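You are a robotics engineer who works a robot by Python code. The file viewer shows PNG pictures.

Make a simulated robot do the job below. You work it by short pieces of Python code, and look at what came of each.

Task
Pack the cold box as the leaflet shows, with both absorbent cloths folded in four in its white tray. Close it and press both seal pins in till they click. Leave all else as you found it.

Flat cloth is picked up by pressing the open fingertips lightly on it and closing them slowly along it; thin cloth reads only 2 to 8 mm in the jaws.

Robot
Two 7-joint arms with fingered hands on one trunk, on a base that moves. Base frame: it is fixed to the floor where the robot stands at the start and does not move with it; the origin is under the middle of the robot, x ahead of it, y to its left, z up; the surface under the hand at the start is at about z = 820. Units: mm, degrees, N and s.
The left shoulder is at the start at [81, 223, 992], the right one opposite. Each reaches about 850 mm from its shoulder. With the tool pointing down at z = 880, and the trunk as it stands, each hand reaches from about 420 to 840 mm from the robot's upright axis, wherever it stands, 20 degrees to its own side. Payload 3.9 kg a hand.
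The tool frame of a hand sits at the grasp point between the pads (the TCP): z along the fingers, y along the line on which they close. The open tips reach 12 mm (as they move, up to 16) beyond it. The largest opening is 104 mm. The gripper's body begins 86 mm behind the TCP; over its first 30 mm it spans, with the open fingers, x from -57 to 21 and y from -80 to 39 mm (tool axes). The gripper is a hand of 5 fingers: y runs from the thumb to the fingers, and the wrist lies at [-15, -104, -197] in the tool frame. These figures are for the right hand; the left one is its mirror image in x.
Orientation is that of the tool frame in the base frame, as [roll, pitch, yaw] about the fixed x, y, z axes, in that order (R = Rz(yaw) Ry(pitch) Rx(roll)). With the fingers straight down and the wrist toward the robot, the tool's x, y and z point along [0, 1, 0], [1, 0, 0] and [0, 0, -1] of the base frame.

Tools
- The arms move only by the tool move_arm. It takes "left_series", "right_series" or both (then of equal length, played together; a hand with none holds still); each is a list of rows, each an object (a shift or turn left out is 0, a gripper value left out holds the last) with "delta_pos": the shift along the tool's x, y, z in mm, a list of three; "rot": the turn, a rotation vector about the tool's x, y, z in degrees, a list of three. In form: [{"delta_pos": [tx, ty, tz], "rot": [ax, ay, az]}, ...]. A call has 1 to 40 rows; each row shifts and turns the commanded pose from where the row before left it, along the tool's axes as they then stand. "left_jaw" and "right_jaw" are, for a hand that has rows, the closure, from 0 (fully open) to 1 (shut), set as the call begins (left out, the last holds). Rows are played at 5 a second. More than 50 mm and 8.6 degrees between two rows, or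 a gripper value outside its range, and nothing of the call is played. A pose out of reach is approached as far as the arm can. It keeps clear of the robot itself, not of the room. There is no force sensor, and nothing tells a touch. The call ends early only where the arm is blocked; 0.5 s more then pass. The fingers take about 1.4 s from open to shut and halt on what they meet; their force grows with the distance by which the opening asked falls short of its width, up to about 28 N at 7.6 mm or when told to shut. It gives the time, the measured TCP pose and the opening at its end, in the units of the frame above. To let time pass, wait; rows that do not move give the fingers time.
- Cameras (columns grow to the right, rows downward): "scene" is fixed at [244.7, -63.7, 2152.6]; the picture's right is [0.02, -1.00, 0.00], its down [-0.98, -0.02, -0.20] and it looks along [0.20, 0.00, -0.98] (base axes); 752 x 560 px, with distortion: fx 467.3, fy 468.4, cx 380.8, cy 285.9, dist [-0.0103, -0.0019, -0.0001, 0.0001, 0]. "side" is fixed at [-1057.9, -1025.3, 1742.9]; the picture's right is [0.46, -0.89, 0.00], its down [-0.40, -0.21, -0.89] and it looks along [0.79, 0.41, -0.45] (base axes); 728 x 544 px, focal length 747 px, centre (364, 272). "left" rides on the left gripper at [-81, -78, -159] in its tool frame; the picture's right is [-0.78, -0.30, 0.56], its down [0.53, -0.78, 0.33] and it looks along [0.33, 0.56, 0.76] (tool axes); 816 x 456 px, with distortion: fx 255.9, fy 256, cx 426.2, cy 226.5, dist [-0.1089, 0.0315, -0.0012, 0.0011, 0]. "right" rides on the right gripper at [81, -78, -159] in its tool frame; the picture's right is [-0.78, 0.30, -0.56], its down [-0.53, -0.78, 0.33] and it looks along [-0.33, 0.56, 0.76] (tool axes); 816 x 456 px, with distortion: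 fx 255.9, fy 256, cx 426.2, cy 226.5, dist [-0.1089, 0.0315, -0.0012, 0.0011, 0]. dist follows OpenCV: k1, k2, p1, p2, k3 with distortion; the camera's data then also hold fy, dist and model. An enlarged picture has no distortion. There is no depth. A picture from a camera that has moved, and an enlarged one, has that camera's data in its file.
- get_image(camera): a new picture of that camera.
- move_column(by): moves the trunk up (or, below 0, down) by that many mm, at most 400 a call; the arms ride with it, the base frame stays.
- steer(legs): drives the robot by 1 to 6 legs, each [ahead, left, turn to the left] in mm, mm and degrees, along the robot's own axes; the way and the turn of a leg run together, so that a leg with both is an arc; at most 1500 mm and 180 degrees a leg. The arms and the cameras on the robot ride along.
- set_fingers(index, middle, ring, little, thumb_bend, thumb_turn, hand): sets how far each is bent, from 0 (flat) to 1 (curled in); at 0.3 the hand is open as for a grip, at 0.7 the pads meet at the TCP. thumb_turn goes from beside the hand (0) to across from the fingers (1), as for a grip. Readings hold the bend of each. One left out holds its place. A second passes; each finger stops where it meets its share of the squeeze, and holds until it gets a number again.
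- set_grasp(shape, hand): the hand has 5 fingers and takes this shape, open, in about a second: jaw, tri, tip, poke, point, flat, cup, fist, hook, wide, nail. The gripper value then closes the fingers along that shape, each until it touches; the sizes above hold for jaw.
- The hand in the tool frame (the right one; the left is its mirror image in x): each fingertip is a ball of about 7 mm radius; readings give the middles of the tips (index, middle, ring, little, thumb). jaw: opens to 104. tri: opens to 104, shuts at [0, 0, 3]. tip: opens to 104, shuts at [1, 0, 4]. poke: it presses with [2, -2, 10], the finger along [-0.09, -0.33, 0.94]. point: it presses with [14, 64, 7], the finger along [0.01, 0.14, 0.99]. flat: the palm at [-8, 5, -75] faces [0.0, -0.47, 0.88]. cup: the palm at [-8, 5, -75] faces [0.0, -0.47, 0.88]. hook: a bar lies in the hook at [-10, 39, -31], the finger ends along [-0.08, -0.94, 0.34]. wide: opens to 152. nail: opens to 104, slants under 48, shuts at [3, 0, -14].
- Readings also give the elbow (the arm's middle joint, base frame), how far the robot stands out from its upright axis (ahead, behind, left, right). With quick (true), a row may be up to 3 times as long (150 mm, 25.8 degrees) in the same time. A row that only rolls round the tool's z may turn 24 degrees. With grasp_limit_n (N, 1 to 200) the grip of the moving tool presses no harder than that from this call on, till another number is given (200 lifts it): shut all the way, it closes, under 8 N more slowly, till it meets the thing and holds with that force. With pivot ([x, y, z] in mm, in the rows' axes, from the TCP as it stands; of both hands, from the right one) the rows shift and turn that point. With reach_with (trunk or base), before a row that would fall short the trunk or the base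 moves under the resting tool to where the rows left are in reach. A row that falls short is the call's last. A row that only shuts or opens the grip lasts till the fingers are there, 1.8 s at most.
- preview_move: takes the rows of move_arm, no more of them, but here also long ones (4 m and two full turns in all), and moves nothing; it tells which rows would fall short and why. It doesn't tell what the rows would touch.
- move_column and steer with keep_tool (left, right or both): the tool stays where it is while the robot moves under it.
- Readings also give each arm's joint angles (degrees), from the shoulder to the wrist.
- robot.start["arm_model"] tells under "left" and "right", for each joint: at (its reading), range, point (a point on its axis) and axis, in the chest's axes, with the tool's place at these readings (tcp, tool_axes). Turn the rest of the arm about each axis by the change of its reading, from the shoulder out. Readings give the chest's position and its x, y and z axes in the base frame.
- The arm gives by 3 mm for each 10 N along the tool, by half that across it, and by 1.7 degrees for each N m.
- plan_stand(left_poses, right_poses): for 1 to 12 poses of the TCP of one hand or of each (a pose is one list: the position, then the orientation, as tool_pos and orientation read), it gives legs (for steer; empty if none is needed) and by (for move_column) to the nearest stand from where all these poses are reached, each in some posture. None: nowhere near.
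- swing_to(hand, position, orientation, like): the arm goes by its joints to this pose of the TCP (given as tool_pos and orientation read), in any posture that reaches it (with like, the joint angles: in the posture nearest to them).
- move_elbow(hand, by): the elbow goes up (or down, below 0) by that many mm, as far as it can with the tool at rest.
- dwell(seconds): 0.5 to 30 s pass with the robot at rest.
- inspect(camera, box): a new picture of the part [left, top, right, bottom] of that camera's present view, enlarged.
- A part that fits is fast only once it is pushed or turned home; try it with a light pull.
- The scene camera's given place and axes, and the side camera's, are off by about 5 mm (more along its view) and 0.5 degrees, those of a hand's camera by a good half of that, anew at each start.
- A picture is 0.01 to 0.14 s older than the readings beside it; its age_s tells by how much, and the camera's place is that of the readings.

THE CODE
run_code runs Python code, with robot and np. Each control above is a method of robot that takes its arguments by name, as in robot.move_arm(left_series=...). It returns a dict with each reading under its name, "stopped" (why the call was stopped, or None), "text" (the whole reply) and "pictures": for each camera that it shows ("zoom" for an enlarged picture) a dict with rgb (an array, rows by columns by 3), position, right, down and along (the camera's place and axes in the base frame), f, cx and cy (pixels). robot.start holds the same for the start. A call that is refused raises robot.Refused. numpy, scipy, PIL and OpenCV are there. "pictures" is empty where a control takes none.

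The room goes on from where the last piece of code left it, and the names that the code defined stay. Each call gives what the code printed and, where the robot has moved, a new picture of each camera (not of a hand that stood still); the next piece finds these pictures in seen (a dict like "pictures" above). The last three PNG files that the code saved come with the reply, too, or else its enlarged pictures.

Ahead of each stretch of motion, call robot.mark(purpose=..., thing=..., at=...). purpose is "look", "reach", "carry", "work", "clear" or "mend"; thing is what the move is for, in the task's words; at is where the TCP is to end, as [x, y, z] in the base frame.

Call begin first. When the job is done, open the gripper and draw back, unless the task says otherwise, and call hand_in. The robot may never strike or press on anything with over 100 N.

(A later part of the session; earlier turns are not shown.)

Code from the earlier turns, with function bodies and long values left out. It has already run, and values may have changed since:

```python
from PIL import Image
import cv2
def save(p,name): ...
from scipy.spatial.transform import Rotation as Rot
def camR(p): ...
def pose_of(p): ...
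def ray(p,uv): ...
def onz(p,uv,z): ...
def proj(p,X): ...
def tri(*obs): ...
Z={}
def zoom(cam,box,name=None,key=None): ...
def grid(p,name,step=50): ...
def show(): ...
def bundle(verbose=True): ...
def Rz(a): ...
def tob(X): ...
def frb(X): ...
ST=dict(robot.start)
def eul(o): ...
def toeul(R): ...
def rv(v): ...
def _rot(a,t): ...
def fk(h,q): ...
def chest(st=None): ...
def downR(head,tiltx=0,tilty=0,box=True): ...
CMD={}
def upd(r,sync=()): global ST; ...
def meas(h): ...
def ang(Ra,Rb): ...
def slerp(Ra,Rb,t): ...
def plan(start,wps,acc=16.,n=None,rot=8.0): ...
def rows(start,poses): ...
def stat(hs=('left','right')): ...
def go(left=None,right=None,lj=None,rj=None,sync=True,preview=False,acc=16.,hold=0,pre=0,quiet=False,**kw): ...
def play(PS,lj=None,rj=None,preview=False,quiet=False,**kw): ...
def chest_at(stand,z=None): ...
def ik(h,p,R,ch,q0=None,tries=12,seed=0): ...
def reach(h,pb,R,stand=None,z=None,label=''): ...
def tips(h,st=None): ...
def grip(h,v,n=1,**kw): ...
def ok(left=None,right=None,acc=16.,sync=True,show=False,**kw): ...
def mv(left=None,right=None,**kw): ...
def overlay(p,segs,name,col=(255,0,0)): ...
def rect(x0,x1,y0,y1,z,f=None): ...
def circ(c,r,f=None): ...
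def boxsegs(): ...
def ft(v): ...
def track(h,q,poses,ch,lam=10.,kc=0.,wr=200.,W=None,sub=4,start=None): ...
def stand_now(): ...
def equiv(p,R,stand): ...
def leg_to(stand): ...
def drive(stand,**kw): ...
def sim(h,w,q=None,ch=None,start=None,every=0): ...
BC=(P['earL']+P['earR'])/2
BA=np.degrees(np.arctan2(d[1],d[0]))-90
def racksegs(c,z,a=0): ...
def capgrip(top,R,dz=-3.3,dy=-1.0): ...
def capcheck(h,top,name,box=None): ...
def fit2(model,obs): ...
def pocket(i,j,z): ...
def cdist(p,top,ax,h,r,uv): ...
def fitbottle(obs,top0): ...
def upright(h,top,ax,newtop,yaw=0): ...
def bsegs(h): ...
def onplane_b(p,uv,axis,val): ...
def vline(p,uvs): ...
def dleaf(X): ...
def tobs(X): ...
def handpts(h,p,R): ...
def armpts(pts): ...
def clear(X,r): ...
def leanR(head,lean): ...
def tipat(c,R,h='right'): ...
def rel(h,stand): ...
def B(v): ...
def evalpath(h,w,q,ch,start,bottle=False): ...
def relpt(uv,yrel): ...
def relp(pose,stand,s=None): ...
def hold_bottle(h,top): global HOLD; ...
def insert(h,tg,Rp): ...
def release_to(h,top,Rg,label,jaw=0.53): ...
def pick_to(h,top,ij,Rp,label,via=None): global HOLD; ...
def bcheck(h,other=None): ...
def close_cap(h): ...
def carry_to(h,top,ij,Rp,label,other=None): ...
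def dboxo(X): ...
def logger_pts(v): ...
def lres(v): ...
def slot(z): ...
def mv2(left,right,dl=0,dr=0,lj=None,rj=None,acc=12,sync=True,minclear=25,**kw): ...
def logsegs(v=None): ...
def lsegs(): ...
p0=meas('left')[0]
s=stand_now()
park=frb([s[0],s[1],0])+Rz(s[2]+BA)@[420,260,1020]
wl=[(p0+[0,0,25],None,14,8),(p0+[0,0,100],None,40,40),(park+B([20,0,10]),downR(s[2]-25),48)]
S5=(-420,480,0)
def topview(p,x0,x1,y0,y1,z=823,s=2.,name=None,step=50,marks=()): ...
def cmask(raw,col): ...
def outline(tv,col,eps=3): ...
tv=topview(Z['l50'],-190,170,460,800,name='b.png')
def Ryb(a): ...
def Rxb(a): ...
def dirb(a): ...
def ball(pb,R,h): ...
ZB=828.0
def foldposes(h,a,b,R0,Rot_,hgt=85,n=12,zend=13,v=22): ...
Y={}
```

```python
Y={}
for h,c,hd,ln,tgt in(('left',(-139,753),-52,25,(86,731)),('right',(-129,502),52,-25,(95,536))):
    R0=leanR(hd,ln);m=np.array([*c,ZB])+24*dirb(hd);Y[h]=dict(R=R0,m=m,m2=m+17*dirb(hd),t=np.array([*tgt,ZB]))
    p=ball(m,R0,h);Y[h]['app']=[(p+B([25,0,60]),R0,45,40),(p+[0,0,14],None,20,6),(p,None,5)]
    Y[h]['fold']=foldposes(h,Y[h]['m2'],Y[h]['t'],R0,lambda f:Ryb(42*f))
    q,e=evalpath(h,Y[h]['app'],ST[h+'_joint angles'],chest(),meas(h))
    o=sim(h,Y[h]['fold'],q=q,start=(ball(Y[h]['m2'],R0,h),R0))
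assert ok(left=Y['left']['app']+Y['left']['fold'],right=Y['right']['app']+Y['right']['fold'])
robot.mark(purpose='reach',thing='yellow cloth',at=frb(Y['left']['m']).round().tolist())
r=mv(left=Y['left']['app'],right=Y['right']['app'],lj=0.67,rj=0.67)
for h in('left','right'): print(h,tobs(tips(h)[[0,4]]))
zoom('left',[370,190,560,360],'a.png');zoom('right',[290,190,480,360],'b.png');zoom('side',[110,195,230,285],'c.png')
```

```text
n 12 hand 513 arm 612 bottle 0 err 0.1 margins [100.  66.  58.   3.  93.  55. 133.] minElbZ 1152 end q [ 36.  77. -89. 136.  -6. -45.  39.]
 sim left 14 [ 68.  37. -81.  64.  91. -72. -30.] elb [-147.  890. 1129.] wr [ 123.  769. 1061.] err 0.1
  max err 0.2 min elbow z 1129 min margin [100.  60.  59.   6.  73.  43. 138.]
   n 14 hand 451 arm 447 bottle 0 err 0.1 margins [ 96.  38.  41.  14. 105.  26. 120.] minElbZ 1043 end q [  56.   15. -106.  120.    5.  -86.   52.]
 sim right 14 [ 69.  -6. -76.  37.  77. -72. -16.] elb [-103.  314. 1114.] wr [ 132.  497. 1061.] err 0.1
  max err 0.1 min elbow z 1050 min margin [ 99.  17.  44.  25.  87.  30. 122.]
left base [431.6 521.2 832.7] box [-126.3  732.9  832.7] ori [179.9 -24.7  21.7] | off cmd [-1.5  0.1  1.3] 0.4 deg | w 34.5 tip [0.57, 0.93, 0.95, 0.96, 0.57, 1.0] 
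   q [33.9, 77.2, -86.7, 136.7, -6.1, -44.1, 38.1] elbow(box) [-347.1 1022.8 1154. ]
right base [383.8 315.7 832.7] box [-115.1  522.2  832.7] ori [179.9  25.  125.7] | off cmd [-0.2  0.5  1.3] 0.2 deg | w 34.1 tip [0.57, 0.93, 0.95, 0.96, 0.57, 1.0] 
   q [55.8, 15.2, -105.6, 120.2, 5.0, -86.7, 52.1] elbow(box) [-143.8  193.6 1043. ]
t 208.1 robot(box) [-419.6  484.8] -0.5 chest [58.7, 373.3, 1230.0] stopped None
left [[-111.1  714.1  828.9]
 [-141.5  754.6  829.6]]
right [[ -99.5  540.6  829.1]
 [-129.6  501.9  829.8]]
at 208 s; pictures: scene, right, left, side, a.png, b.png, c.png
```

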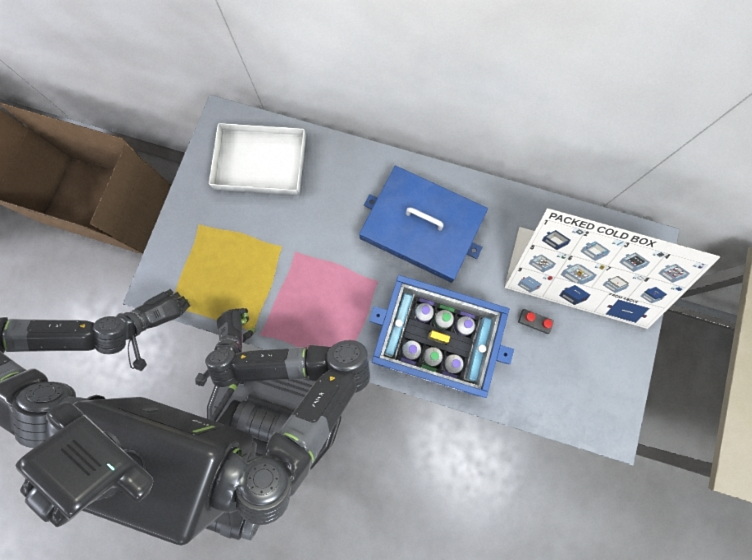

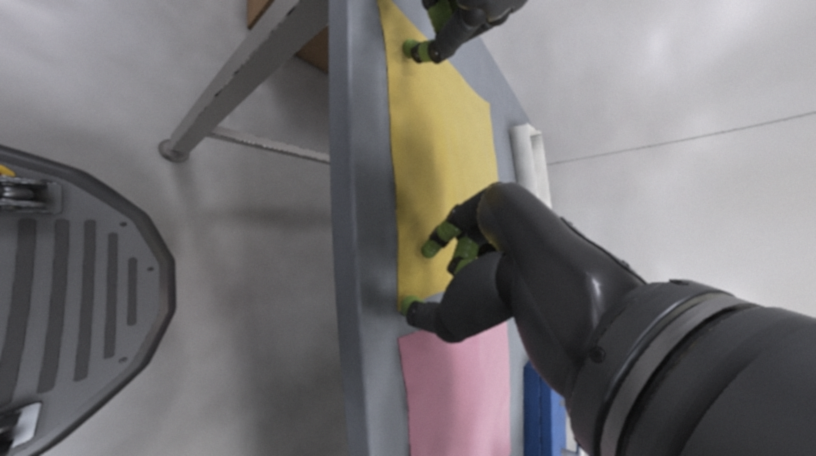

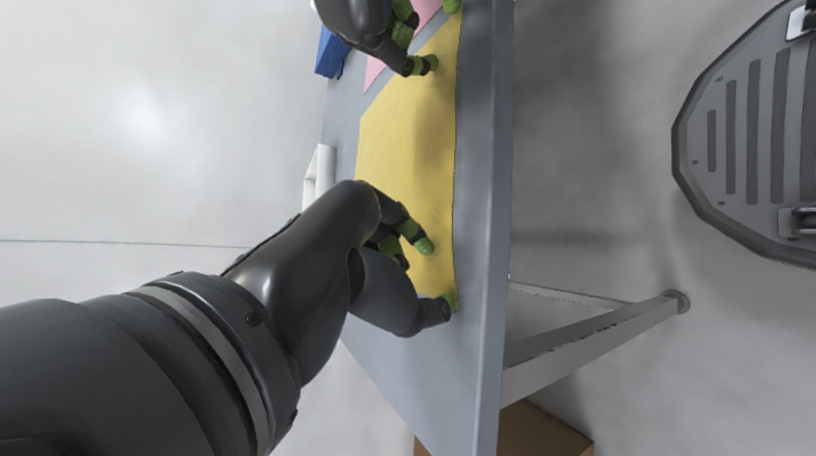

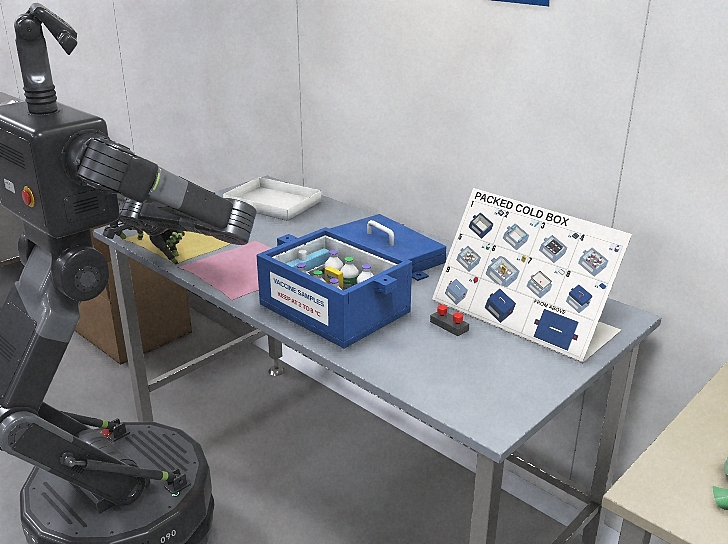

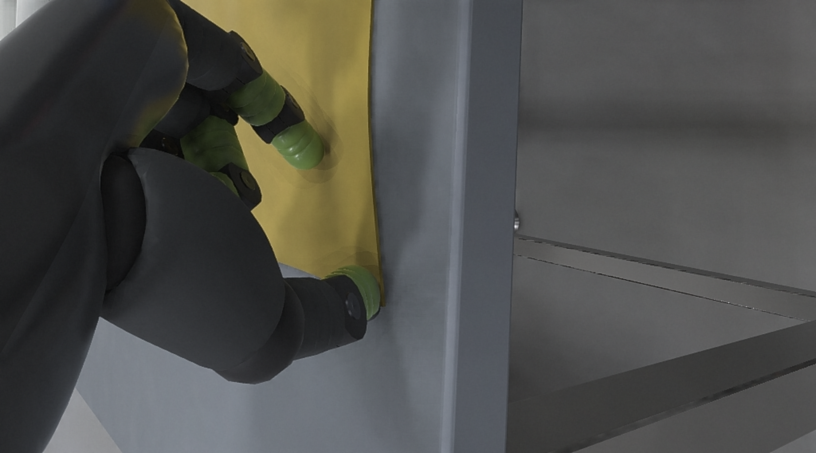

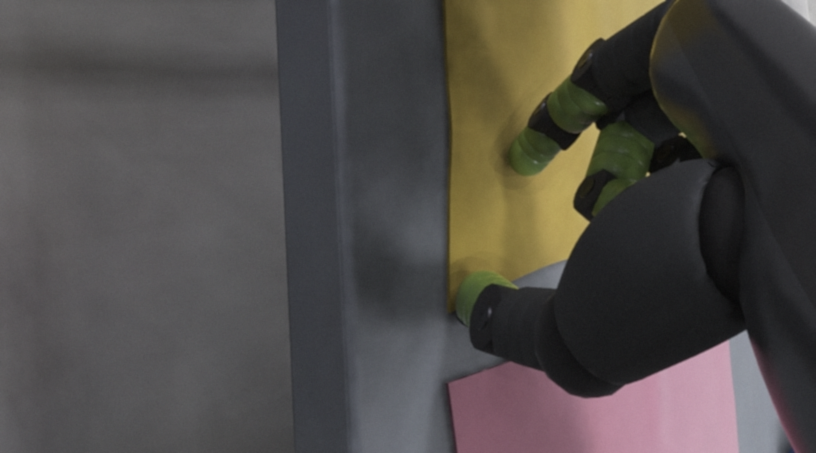

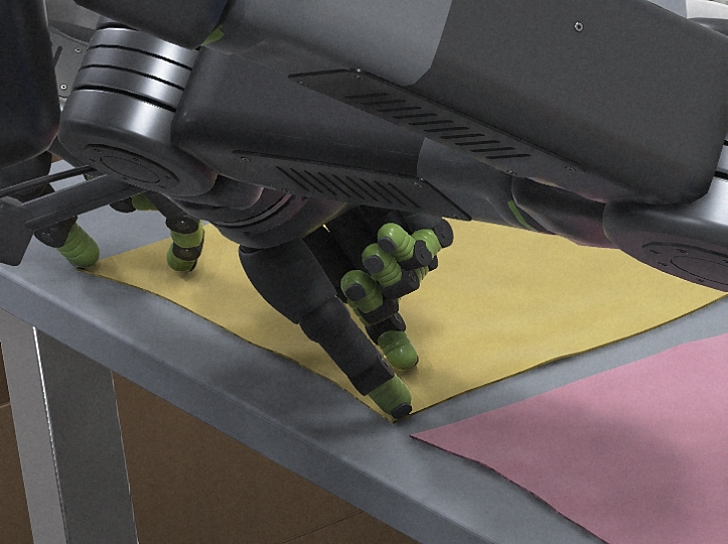

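```python
def slide(h,dv,n,hold):
    p,R=CMD[h];return [(p+np.array(dv)*min(1,(k+1)/n),R) for k in range(n+hold)]
robot.mark(purpose='work',thing='yellow cloth',at=frb(Y['left']['m2']).round().tolist())
PS={h:slide(h,B(Y[h]['m2']-Y[h]['m'])+[0,0,-0.6],6,4) for h in('left','right')}
r=play(PS,1,1,grasp_limit_n=7)
for h in('left','right'): print(h,ST[h+'_fingertips'][0],ST[h+'_fingertips'][4],tobs(tips(h)[[0,4]]))
zoom('left',[370,190,560,360],'a.png');zoom('right',[290,190,480,360],'b.png');zoom('side',[110,195,230,285],'c.png')
```

```text
left base [440.2 505.3 833.9] box [-113.6  720.   833.9] ori [179.6 -25.   21.9] | off cmd [ 0.8 -0.   3.1] 0.4 deg | w 0.0 tip [0.7, 0.96, 0.97, 0.99, 0.7, 1.0] 
   q [35.3, 74.0, -86.0, 135.9, -3.6, -46.4, 36.3] elbow(box) [-335.  1016.9 1141. ]
right base [397.7 325.9 832.6] box [-104.6  535.9  832.6] ori [179.9  25.  125.7] | off cmd [-0.   0.7  1.8] 0.2 deg | w 0.0 tip [0.7, 0.94, 0.97, 0.98, 0.7, 1.0] 
   q [56.0, 13.2, -104.3, 117.2, 6.4, -85.5, 51.1] elbow(box) [-141.7  204.6 1043. ]
t 210.6 robot(box) [-419.6  484.8] -0.5 chest [58.7, 373.0, 1230.0] stopped None
left [-4.6, 2.4, 4.0] [-0.1, -6.1, 4.3] [[-114.1  716.6  828.3]
 [-116.   725.9  829.9]]
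right [2.4, 3.1, 4.3] [-1.6, -6.1, 4.0] [[-103.   538.5  827.7]
 [-105.9  529.1  829.6]]
at 212 s; pictures: scene, right, left, side, a.png, b.png, c.png
```

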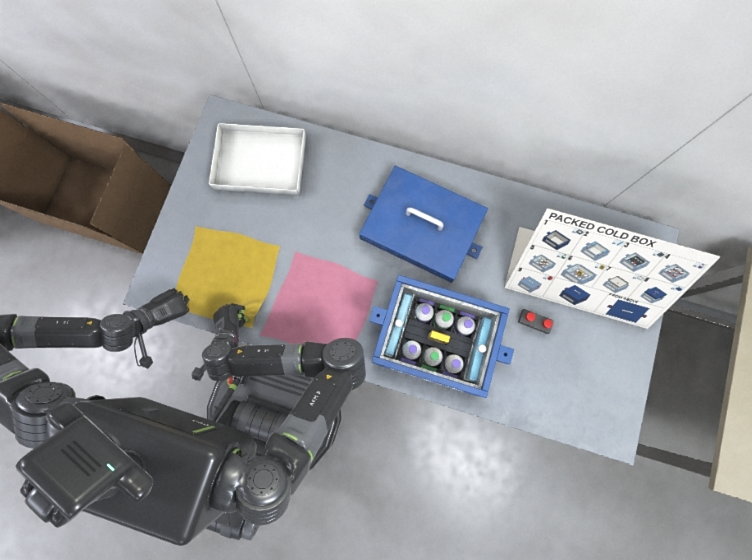

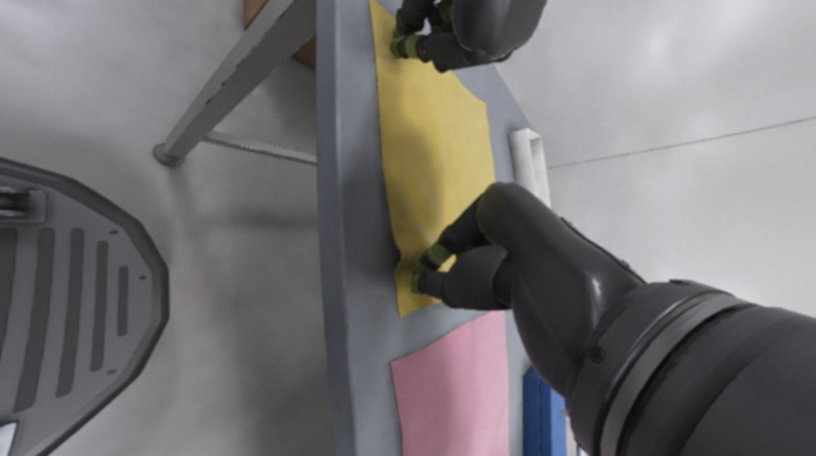

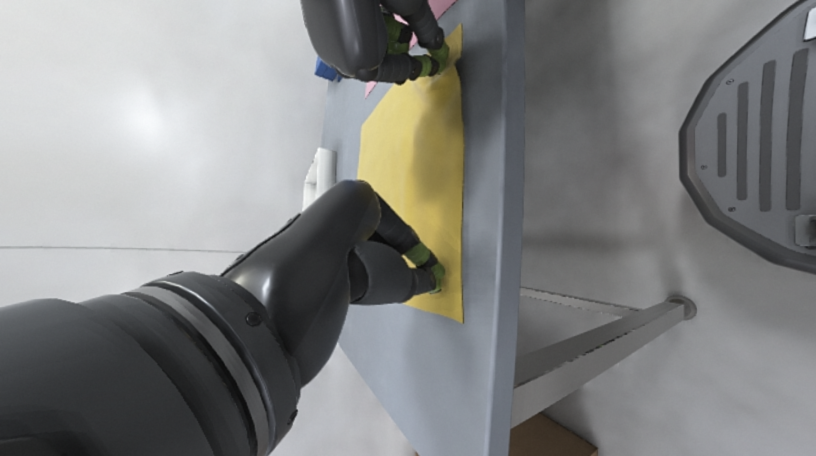

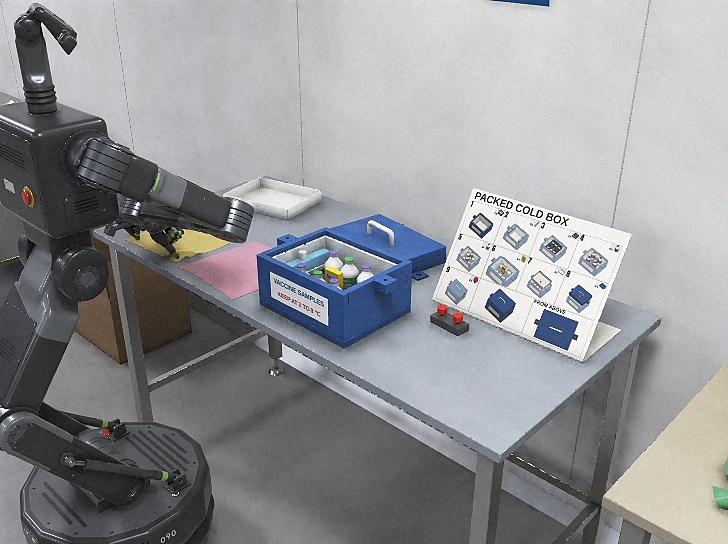

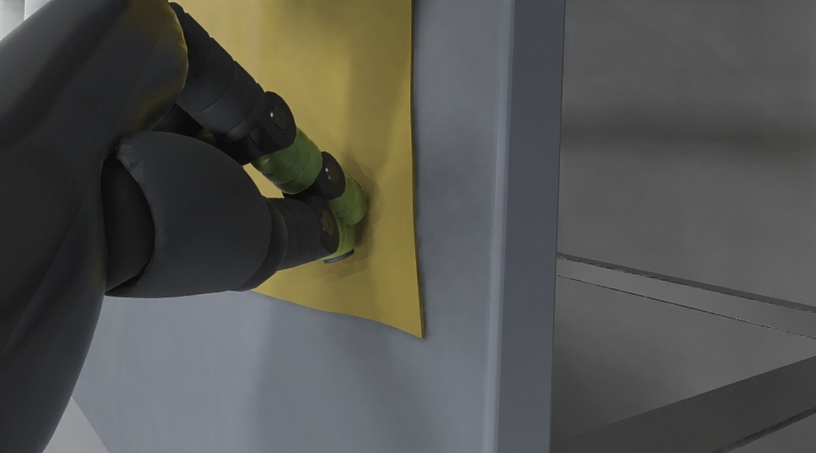

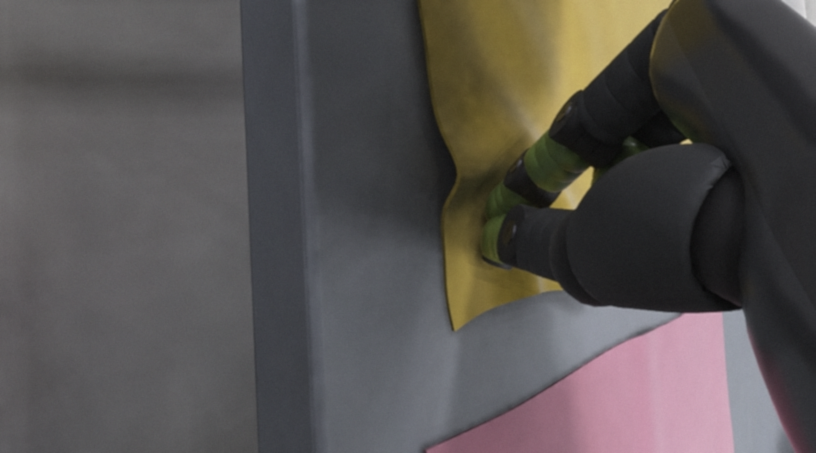

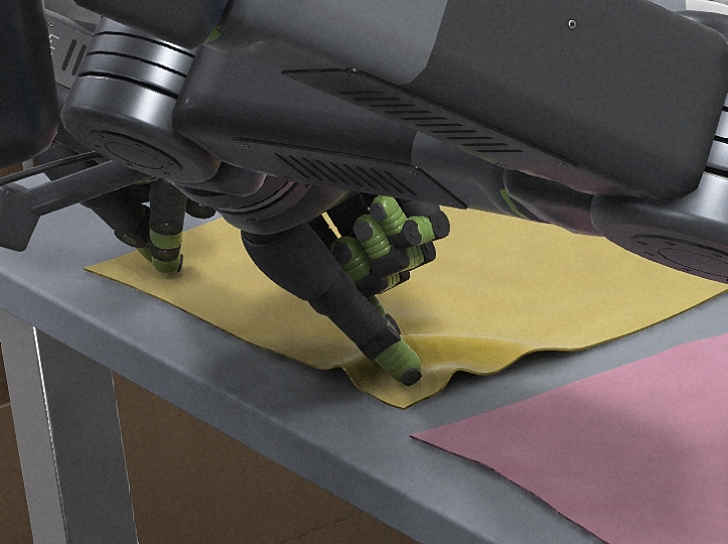

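```python
robot.mark(purpose='mend',thing='yellow cloth',at=frb(Y['left']['m']).round().tolist())
r=go(left=[(meas('left')[0]+[0,0,9],None,6)],right=[(meas('right')[0]+[0,0,9],None,6)],quiet=True)
W={}
for h,c,hd,ln in(('left',(-141,752),-52,25),('right',(-126,505),52,-25)):
    R0=leanR(hd,ln)@rv([-3.3,0,0]);m=np.array([*c,ZB+13])+32*dirb(hd);Y[h]['R']=R0;W[h]=[(ball(m,R0,h),R0,6)]
r=go(left=W['left'],right=W['right'],lj=0.52,rj=0.52,grasp_limit_n=7,hold=2)
for h in('left','right'): print(h,ST[h+'_fingertips'][0],ST[h+'_fingertips'][4],tobs(tips(h)[[0,4]]))
T=[*tobs(tips('left')[[0,4]]),*tobs(tips('right')[[0,4]])]
def hview(h,*a,**k):
    return topview(zoom(h,[330,0,600,456] if h=='left' else [250,0,560,456]),*a,**k)
topview(zoom('left',[370,170,560,380]),-180,-40,660,800,s=4,name='a.png',step=20,marks=T);topview(zoom('right',[290,170,500,380]),-180,-40,460,600,s=4,name='b.png',step=20,marks=T);zoom('side',[110,195,230,285],'c.png')
```

```text
left base [434.  513.6 843.5] box [-121.9  726.3  843.5] ori [176.8 -25.2  22.1] | off cmd [ 0.2  0.1 -0.9] 0.4 deg | w 48.4 tip [0.51, 0.93, 0.95, 0.96, 0.52, 1.0] 
   q [33.2, 78.1, -85.4, 137.6, -8.5, -42.1, 39.8] elbow(box) [-350.8 1024.8 1158. ]
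right base [394.1 321.8 844.6] box [-106.9  530.9  844.6] ori [176.7  25.  125.7] | off cmd [ 0.1 -0.   0.2] 0.2 deg | w 49.5 tip [0.5, 0.93, 0.95, 0.96, 0.52, 1.0] 
   q [56.3, 15.7, -104.6, 120.9, 3.4, -84.8, 51.5] elbow(box) [-142.9  190.7 1045. ]
t 215.0 robot(box) [-419.6  484.8] -0.5 chest [59.1, 373.3, 1229.9] stopped None
left [-0.4, 32.1, 3.7] [0.2, -33.0, 3.6] [[-101.6  701.2  841.6]
 [-140.2  753.5  838.7]]
right [0.1, 31.7, 3.7] [0.9, -33.0, 2.9] [[ -86.7  555.6  842.9]
 [-126.2  504.4  839.9]]
at 215 s; pictures: scene, right, left, side, a.png, b.png, c.png
```

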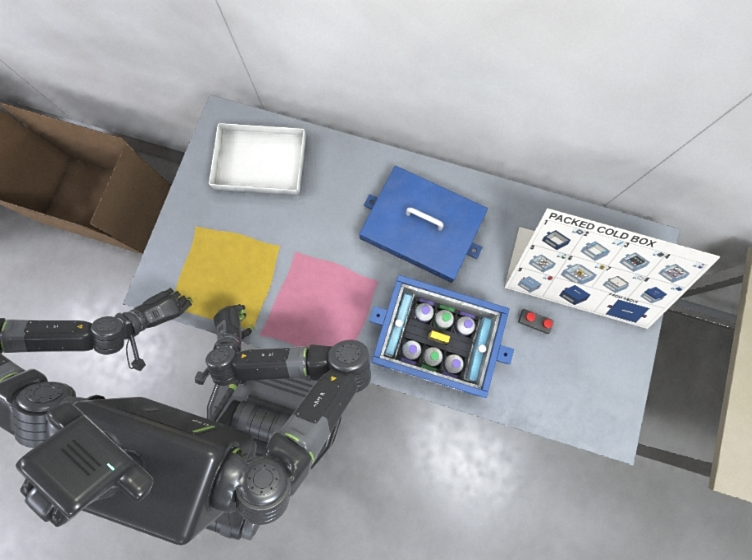

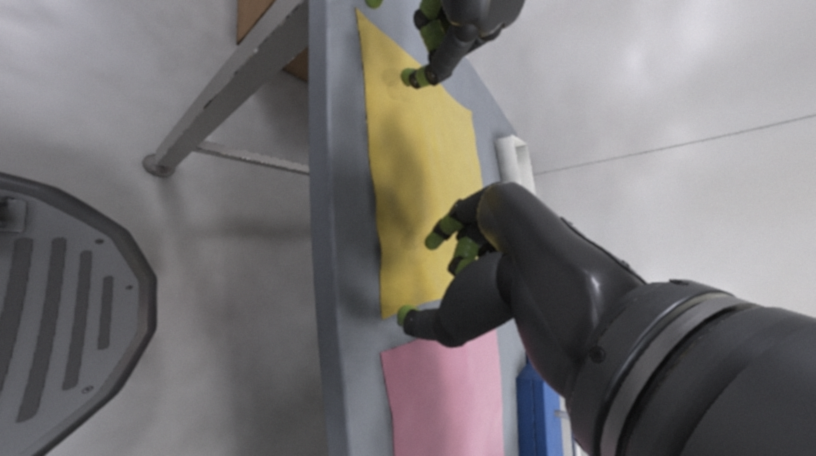

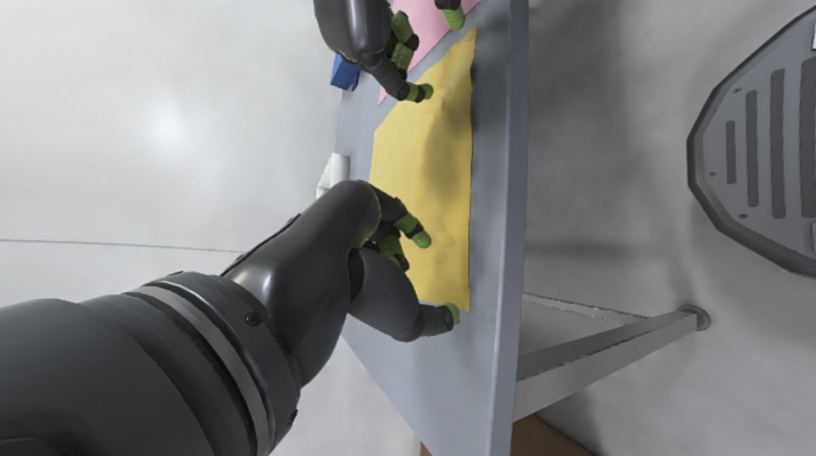

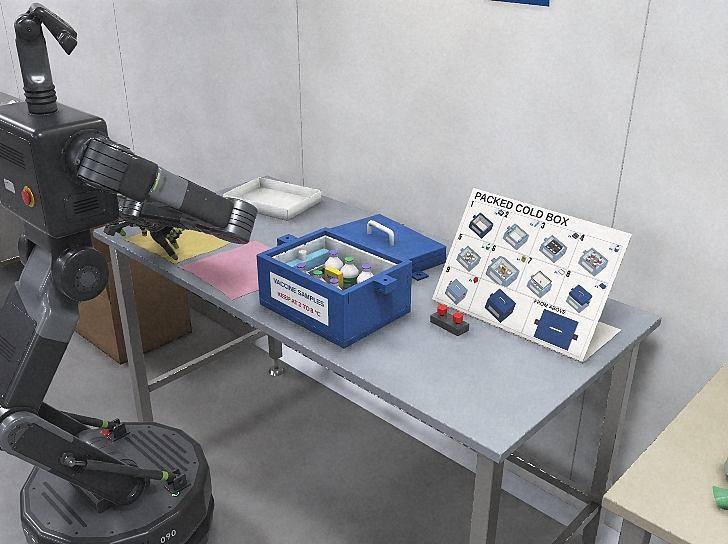

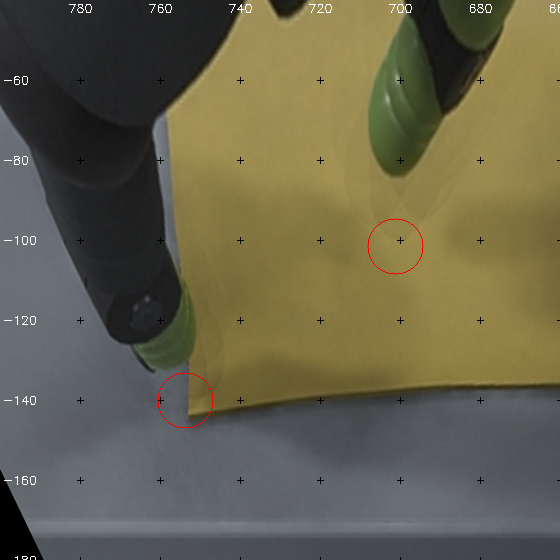

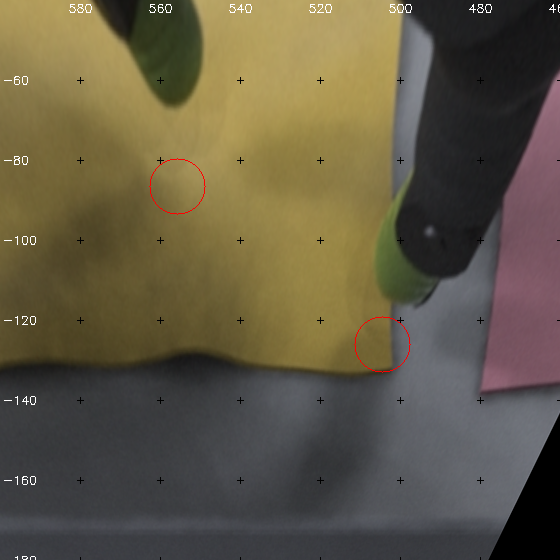

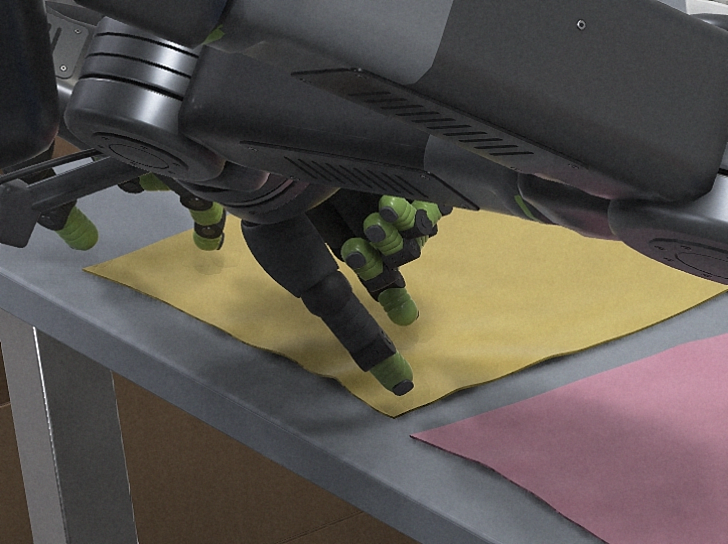

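```python
W={}
for h,c,hd,ln in(('left',(-138,747),-52,25),('right',(-127,508),52,-25)):
    R0=leanR(hd,ln)@rv([-2.7,0,0]);m=np.array([*c,ZB])+32*dirb(hd);Y[h].update(R=R0,m=m,hd=hd);W[h]=[(ball(m+[0,0,6],R0,h),R0,5,2),(ball(m,R0,h),R0,4)]
robot.mark(purpose='reach',thing='yellow cloth',at=frb(Y['left']['m']).round().tolist())
r=go(left=W['left'],right=W['right'])
PS={h:slide(h,B(13*dirb(Y[h]['hd'])),5,1) for h in('left','right')}
r=play(PS,0.78,0.78,grasp_limit_n=7)
for h in('left','right'): print(h,ST[h+'_fingertips'][0],ST[h+'_fingertips'][4],tobs(tips(h)[[0,4]]))
zoom('left',[370,190,560,360],'a.png');zoom('right',[290,190,480,360],'b.png');zoom('side',[110,195,230,285],'c.png')
```

```text
left base [434.6 507.7 833.2] box [-119.7  720.8  833.2] ori [177.7 -24.9  21.7] | off cmd [-0.7 -0.1  1.8] 0.4 deg | w 49.3 tip [0.51, 0.93, 0.95, 0.96, 0.51, 1.0] 
   q [33.2, 75.6, -85.7, 136.0, -7.7, -43.2, 38.8] elbow(box) [-343.4 1020.7 1146. ]
right base [393.6 325.6 833.1] box [-108.5  534.5  833.1] ori [177.2  25.4 126. ] | off cmd [-0.3  0.6  1.7] 0.4 deg | w 49.5 tip [0.5, 0.93, 0.95, 0.96, 0.51, 1.0] 
   q [56.0, 14.4, -106.1, 118.8, 2.8, -84.3, 52.4] elbow(box) [-142.7  197.1 1043. ]
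t 216.3 robot(box) [-419.6  484.8] -0.5 chest [58.1, 373.4, 1229.9] stopped None
left base [439.8 495.8 832.4] box [-111.4  710.8  832.4] ori [177.6 -24.8  21.7] | off cmd [-0.3  0.1  1. ] 0.3 deg | w 19.4 tip [0.67, 0.97, 0.99, 1.0, 0.62, 1.0] 
   q [37.1, 73.1, -88.6, 135.2, -6.3, -44.9, 38.7] elbow(box) [-330.3 1015.1 1139. ]
right base [404.8 333.8 832.9] box [-100.   545.4  832.9] ori [177.   25.1 125.8] | off cmd [0.4 1.2 1.5] 0.3 deg | w 20.5 tip [0.6, 0.94, 0.95, 0.97, 0.62, 1.0] 
   q [56.1, 13.1, -105.0, 116.4, 3.8, -83.0, 51.9] elbow(box) [-140.8  204.9 1044. ]
t 218.1 robot(box) [-419.5  484.8] -0.5 chest [58.9, 373.7, 1230.4] stopped None
left [-1.2, 11.4, 4.1] [-0.2, -14.8, 2.0] [[-103.9  701.9  828.6]
 [-119.7  723.   829.9]]
right [-0.1, 18.3, 4.2] [-0.8, -20.4, 3.1] [[ -87.4  559.1  830. ]
 [-110.5  528.   829.5]]
at 218 s; pictures: scene, right, left, side, a.png, b.png, c.png
```

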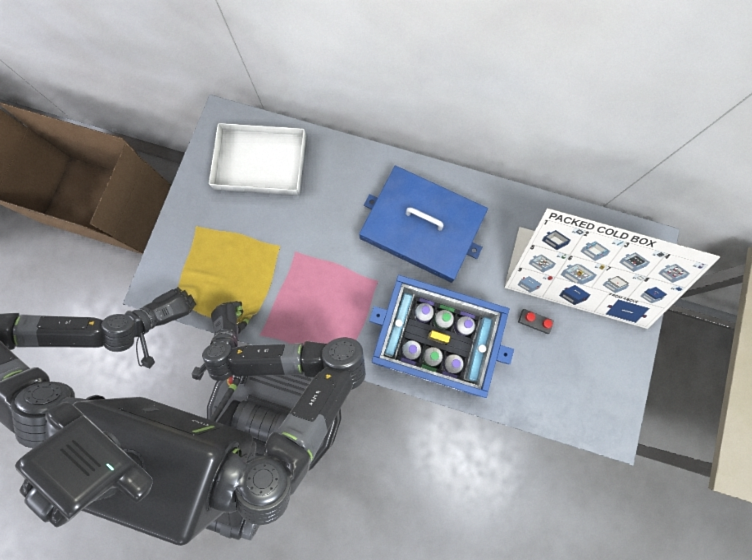

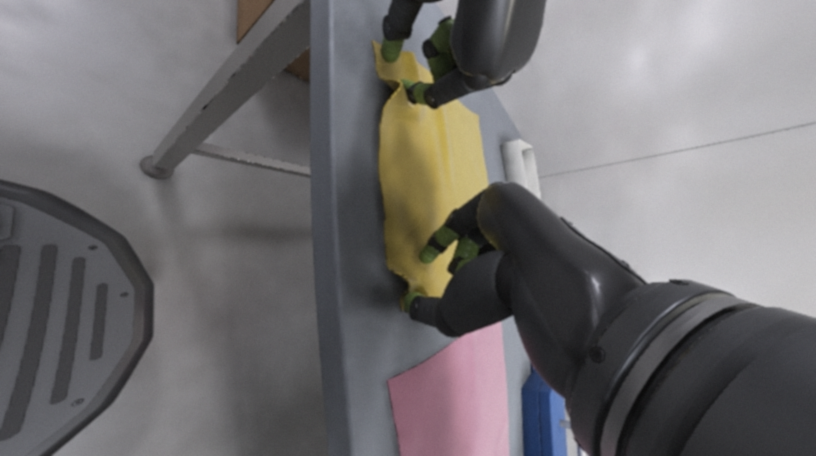

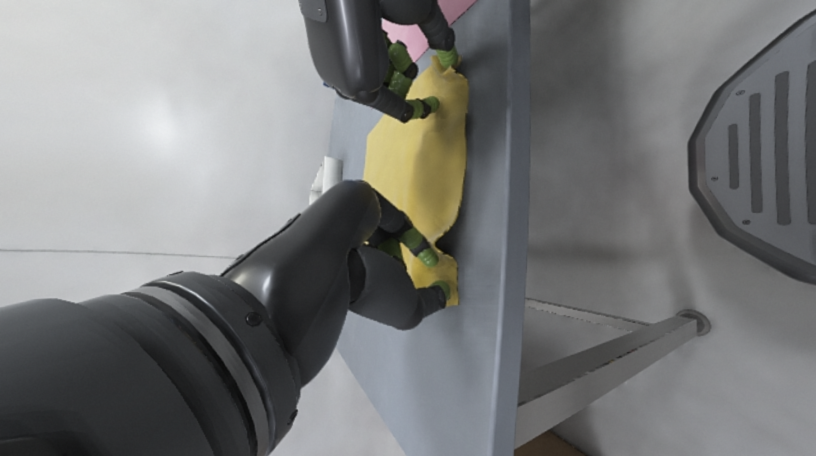

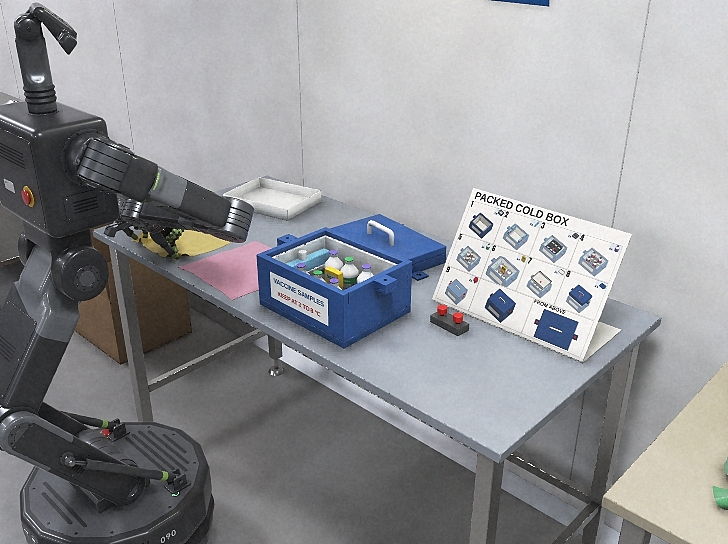

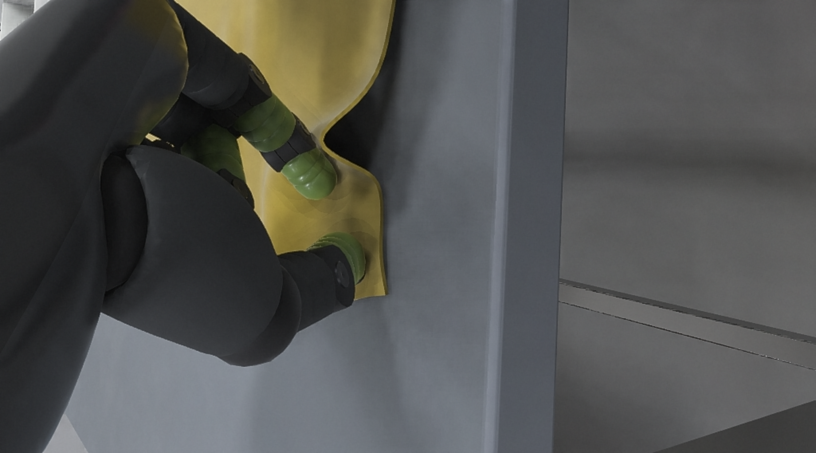

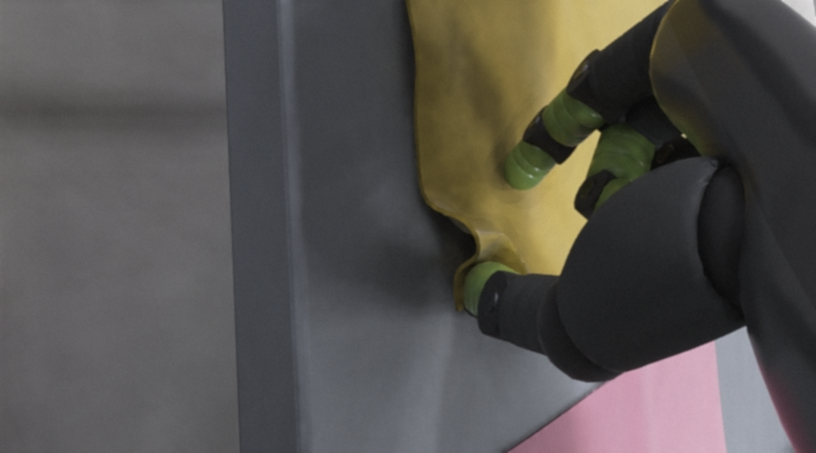

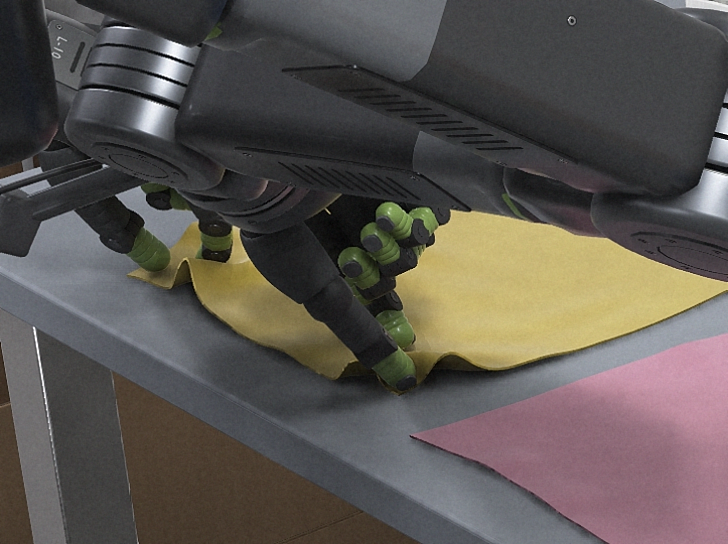

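```python
import inspect as _i
zoom('left',[370,190,560,360],'a.png','l_now')
zoom('right',[290,190,480,360],'b.png','r_now')
zoom('scene',[160,210,400,390],'c.png','s_now')
```

```text
at 218 s; pictures: a.png, b.png, c.png
```

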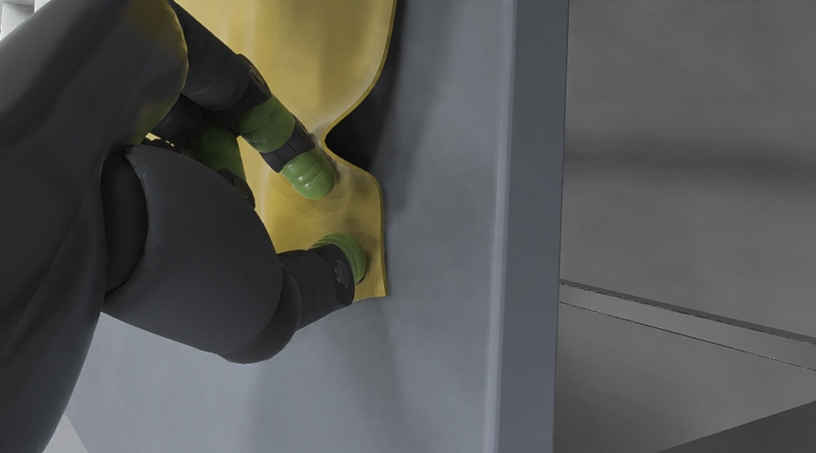

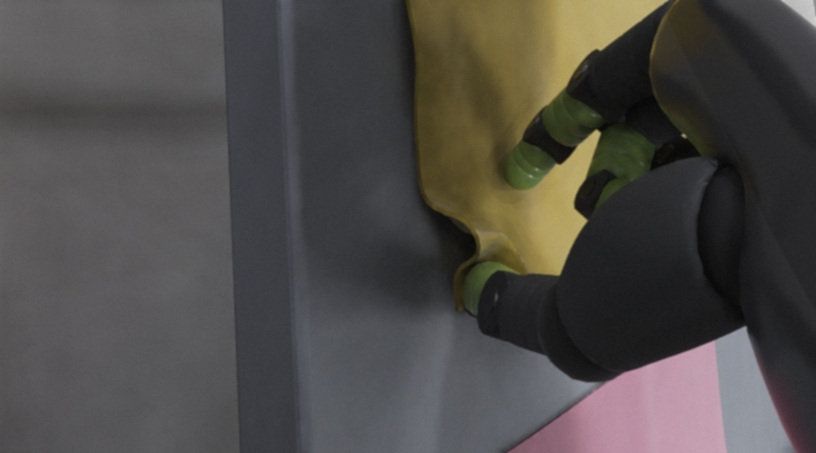

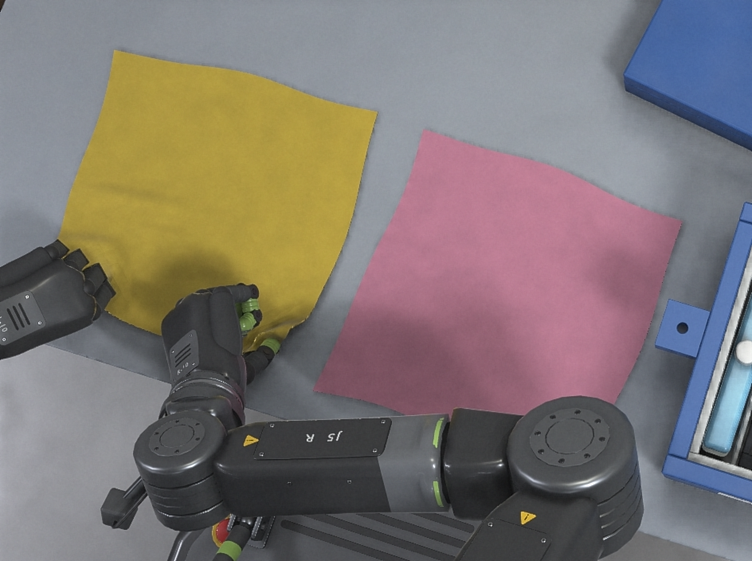

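```python
print(ST['left_bend'],ST['left_fingertips'],ST['right_bend'],ST['right_fingertips'])
pr=robot.get_image(camera='right')['pictures']['right'];pr=dict(pr);pr['name']='right'
T=tips('left');print(proj(pr,T))
save(pr,'a.png')
ps=dict(robot.get_image(camera='side')['pictures']['side']);ps['name']='side'
u=proj(ps,T[0])[0];print(u)
zoom('side',[u[0]-45,u[1]-35,u[0]+45,u[1]+35],'b.png','sd_now')
u=proj(pr,T[0])[0]
zoom('right',[max(0,u[0]-70),max(0,u[1]-40),u[0]+70,max(80,u[1]+40)],'c.png','r_l')
```

```text
[0.67, 0.97, 0.99, 1.0, 0.62, 1.0] [[-1.2, 11.4, 4.1], [9.3, -4.4, -54.1], [24.8, -6.4, -61.3], [36.4, -6.3, -67.4], [-0.2, -14.8, 2.0]] [0.6, 0.94, 0.95, 0.97, 0.62, 1.0] [[-0.1, 18.3, 4.2], [-7.7, -4.1, -48.3], [-24.9, -6.4, -55.6], [-36.4, -8.1, -62.6], [-0.8, -20.4, 3.1]]
[[401.5  86.6]
 [448.3  30. ]
 [469.2  17.2]
 [486.2   9.9]
 [389.5  53.5]]
[144.1 238.6]
at 218 s; pictures: a.png, b.png, c.png
```

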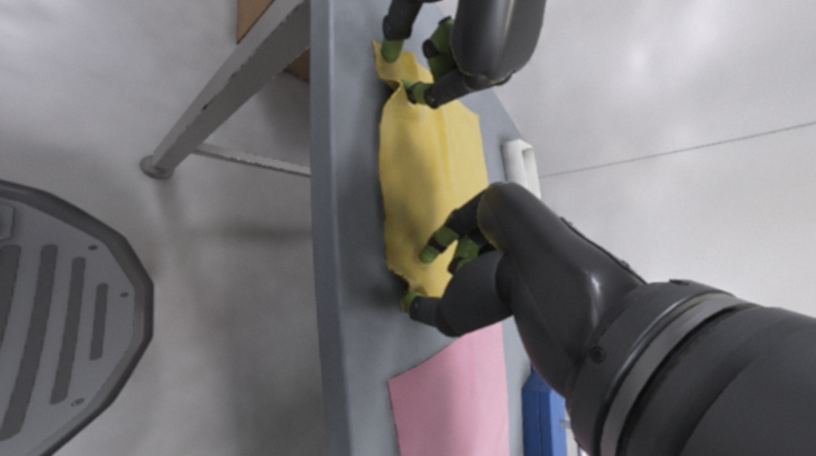

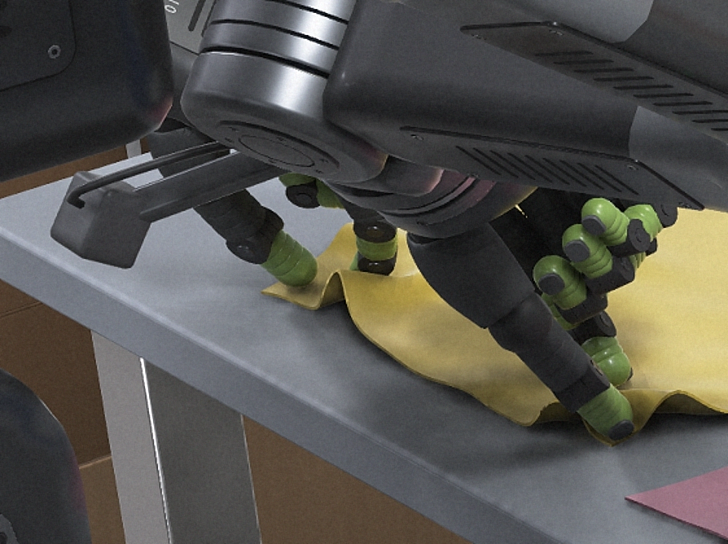

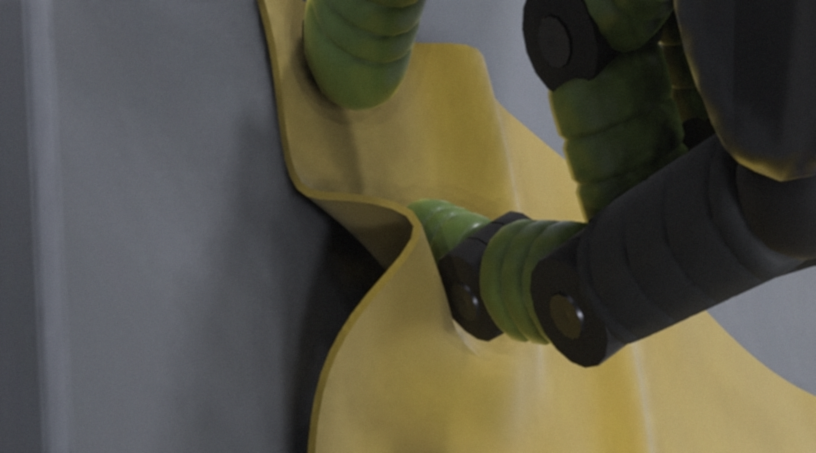

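```python
p0,R0=CMD['left'];th=np.array([-0.2,-14.8,2.0])
def rock(a):
    R=R0@rv([a,0,0]);return (p0+R0@th-R@th,R)
for a in(-15,-20,-25):
    q=rock(a);print(a,tob(q[0]))
    PS=[rock(a*k/4) for k in range(1,5)]
    play({'left':PS},preview=True)
    pts,rad=handpts('left',*q);print(np.round(np.c_[np.array([tob(x) for x in pts]),rad]))
print(ST['left_joints'] if 'left_joints' in ST else [k for k in ST])
```

```text
-15 [-113.   710.8  834.8]
4 rows; every row is in reach
left fingertips at the last pose, as now bent (base frame): [[442.0, 483.0, 835.0], [419.0, 510.0, 884.0], [429.0, 518.0, 896.0], [435.0, 525.0, 906.0], [436.0, 510.0, 830.0]]
[[-678.  742.  840.    8.]
 [-695.  726.  878.   12.]
 [-732.  728.  905.   15.]
 [-711.  776.  930.   15.]
 [-690.  746.  879.   12.]
 [-680.  774.  895.   12.]
 [-724.  787.  823.    8.]
 [-742.  787.  845.   12.]
 [-764.  782.  873.   18.]
 [-784.  778.  901.   22.]
 [-755.  769.  928.   40.]
 [-803.  794.  944.   43.]
 [-862.  814.  983.   55.]
 [-876.  732.  916.   28.]
 [-864.  766.  939.   16.]]
-20 [-113.8  711.   835.8]
4 rows; every row is in reach
left fingertips at the last pose, as now bent (base frame): [[441.0, 483.0, 837.0], [418.0, 515.0, 883.0], [427.0, 523.0, 895.0], [434.0, 530.0, 904.0], [436.0, 510.0, 829.0]]
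[[-680.  741.  844.    8.]
 [-700.  727.  881.   12.]
 [-738.  733.  905.   15.]
 [-717.  781.  930.   15.]
 [-695.  748.  881.   12.]
 [-684.  776.  897.   12.]
 [-723.  787.  821.    8.]
 [-743.  788.  843.   12.]
 [-766.  786.  869.   18.]
 [-788.  784.  896.   22.]
 [-762.  775.  925.   40.]
 [-809.  803.  937.   43.]
 [-869.  827.  970.   55.]
 [-883.  742.  907.   28.]
 [-870.  776.  930.   16.]]
-25 [-114.6  711.2  836.8]
4 rows; every row is in reach
left fingertips at the last pose, as now bent (base frame): [[440.0, 484.0, 839.0], [416.0, 519.0, 882.0], [426.0, 528.0, 894.0], [433.0, 536.0, 903.0], [436.0, 510.0, 829.0]]
[[-682.  741.  847.    8.]
 [-705.  730.  884.   12.]
 [-745.  738.  905.   15.]
 [-723.  786.  929.   15.]
 [-699.  750.  883.   12.]
 [-689.  779.  898.   12.]
 [-722.  787.  820.    8.]
 [-743.  790.  840.   12.]
 [-768.  790.  865.   18.]
 [-792.  790.  891.   22.]
 [-767.  782.  921.   40.]
 [-814.  811.  929.   43.]
 [-876.  839.  957.   55.]
 [-889.  752.  897.   28.]
 [-876.  787.  919.   16.]]
['stopped', 'text', 'clock', 'left_tool_pos', 'left_orientation', 'left_grip_width', 'left_shape', 'left_bend', 'left_fingertips', 'left_joint angles', 'left_elbow', 'right_tool_pos', 'right_orientation', 'right_grip_width', 'right_shape', 'right_bend', 'right_fingertips', 'right_joint angles', 'right_elbow', 'trunk travel left (down, up)', 'robot x, y, heading', 'stands out', 'chest position', 'chest axes', 'pictures', 'arm_model', "right joints allow a turn about the tool's z of", 'right hand out of reach, approached as far as the arm can', "left joints allow a turn about the tool's z of"]
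at 218 s; pictures: scene, side
```

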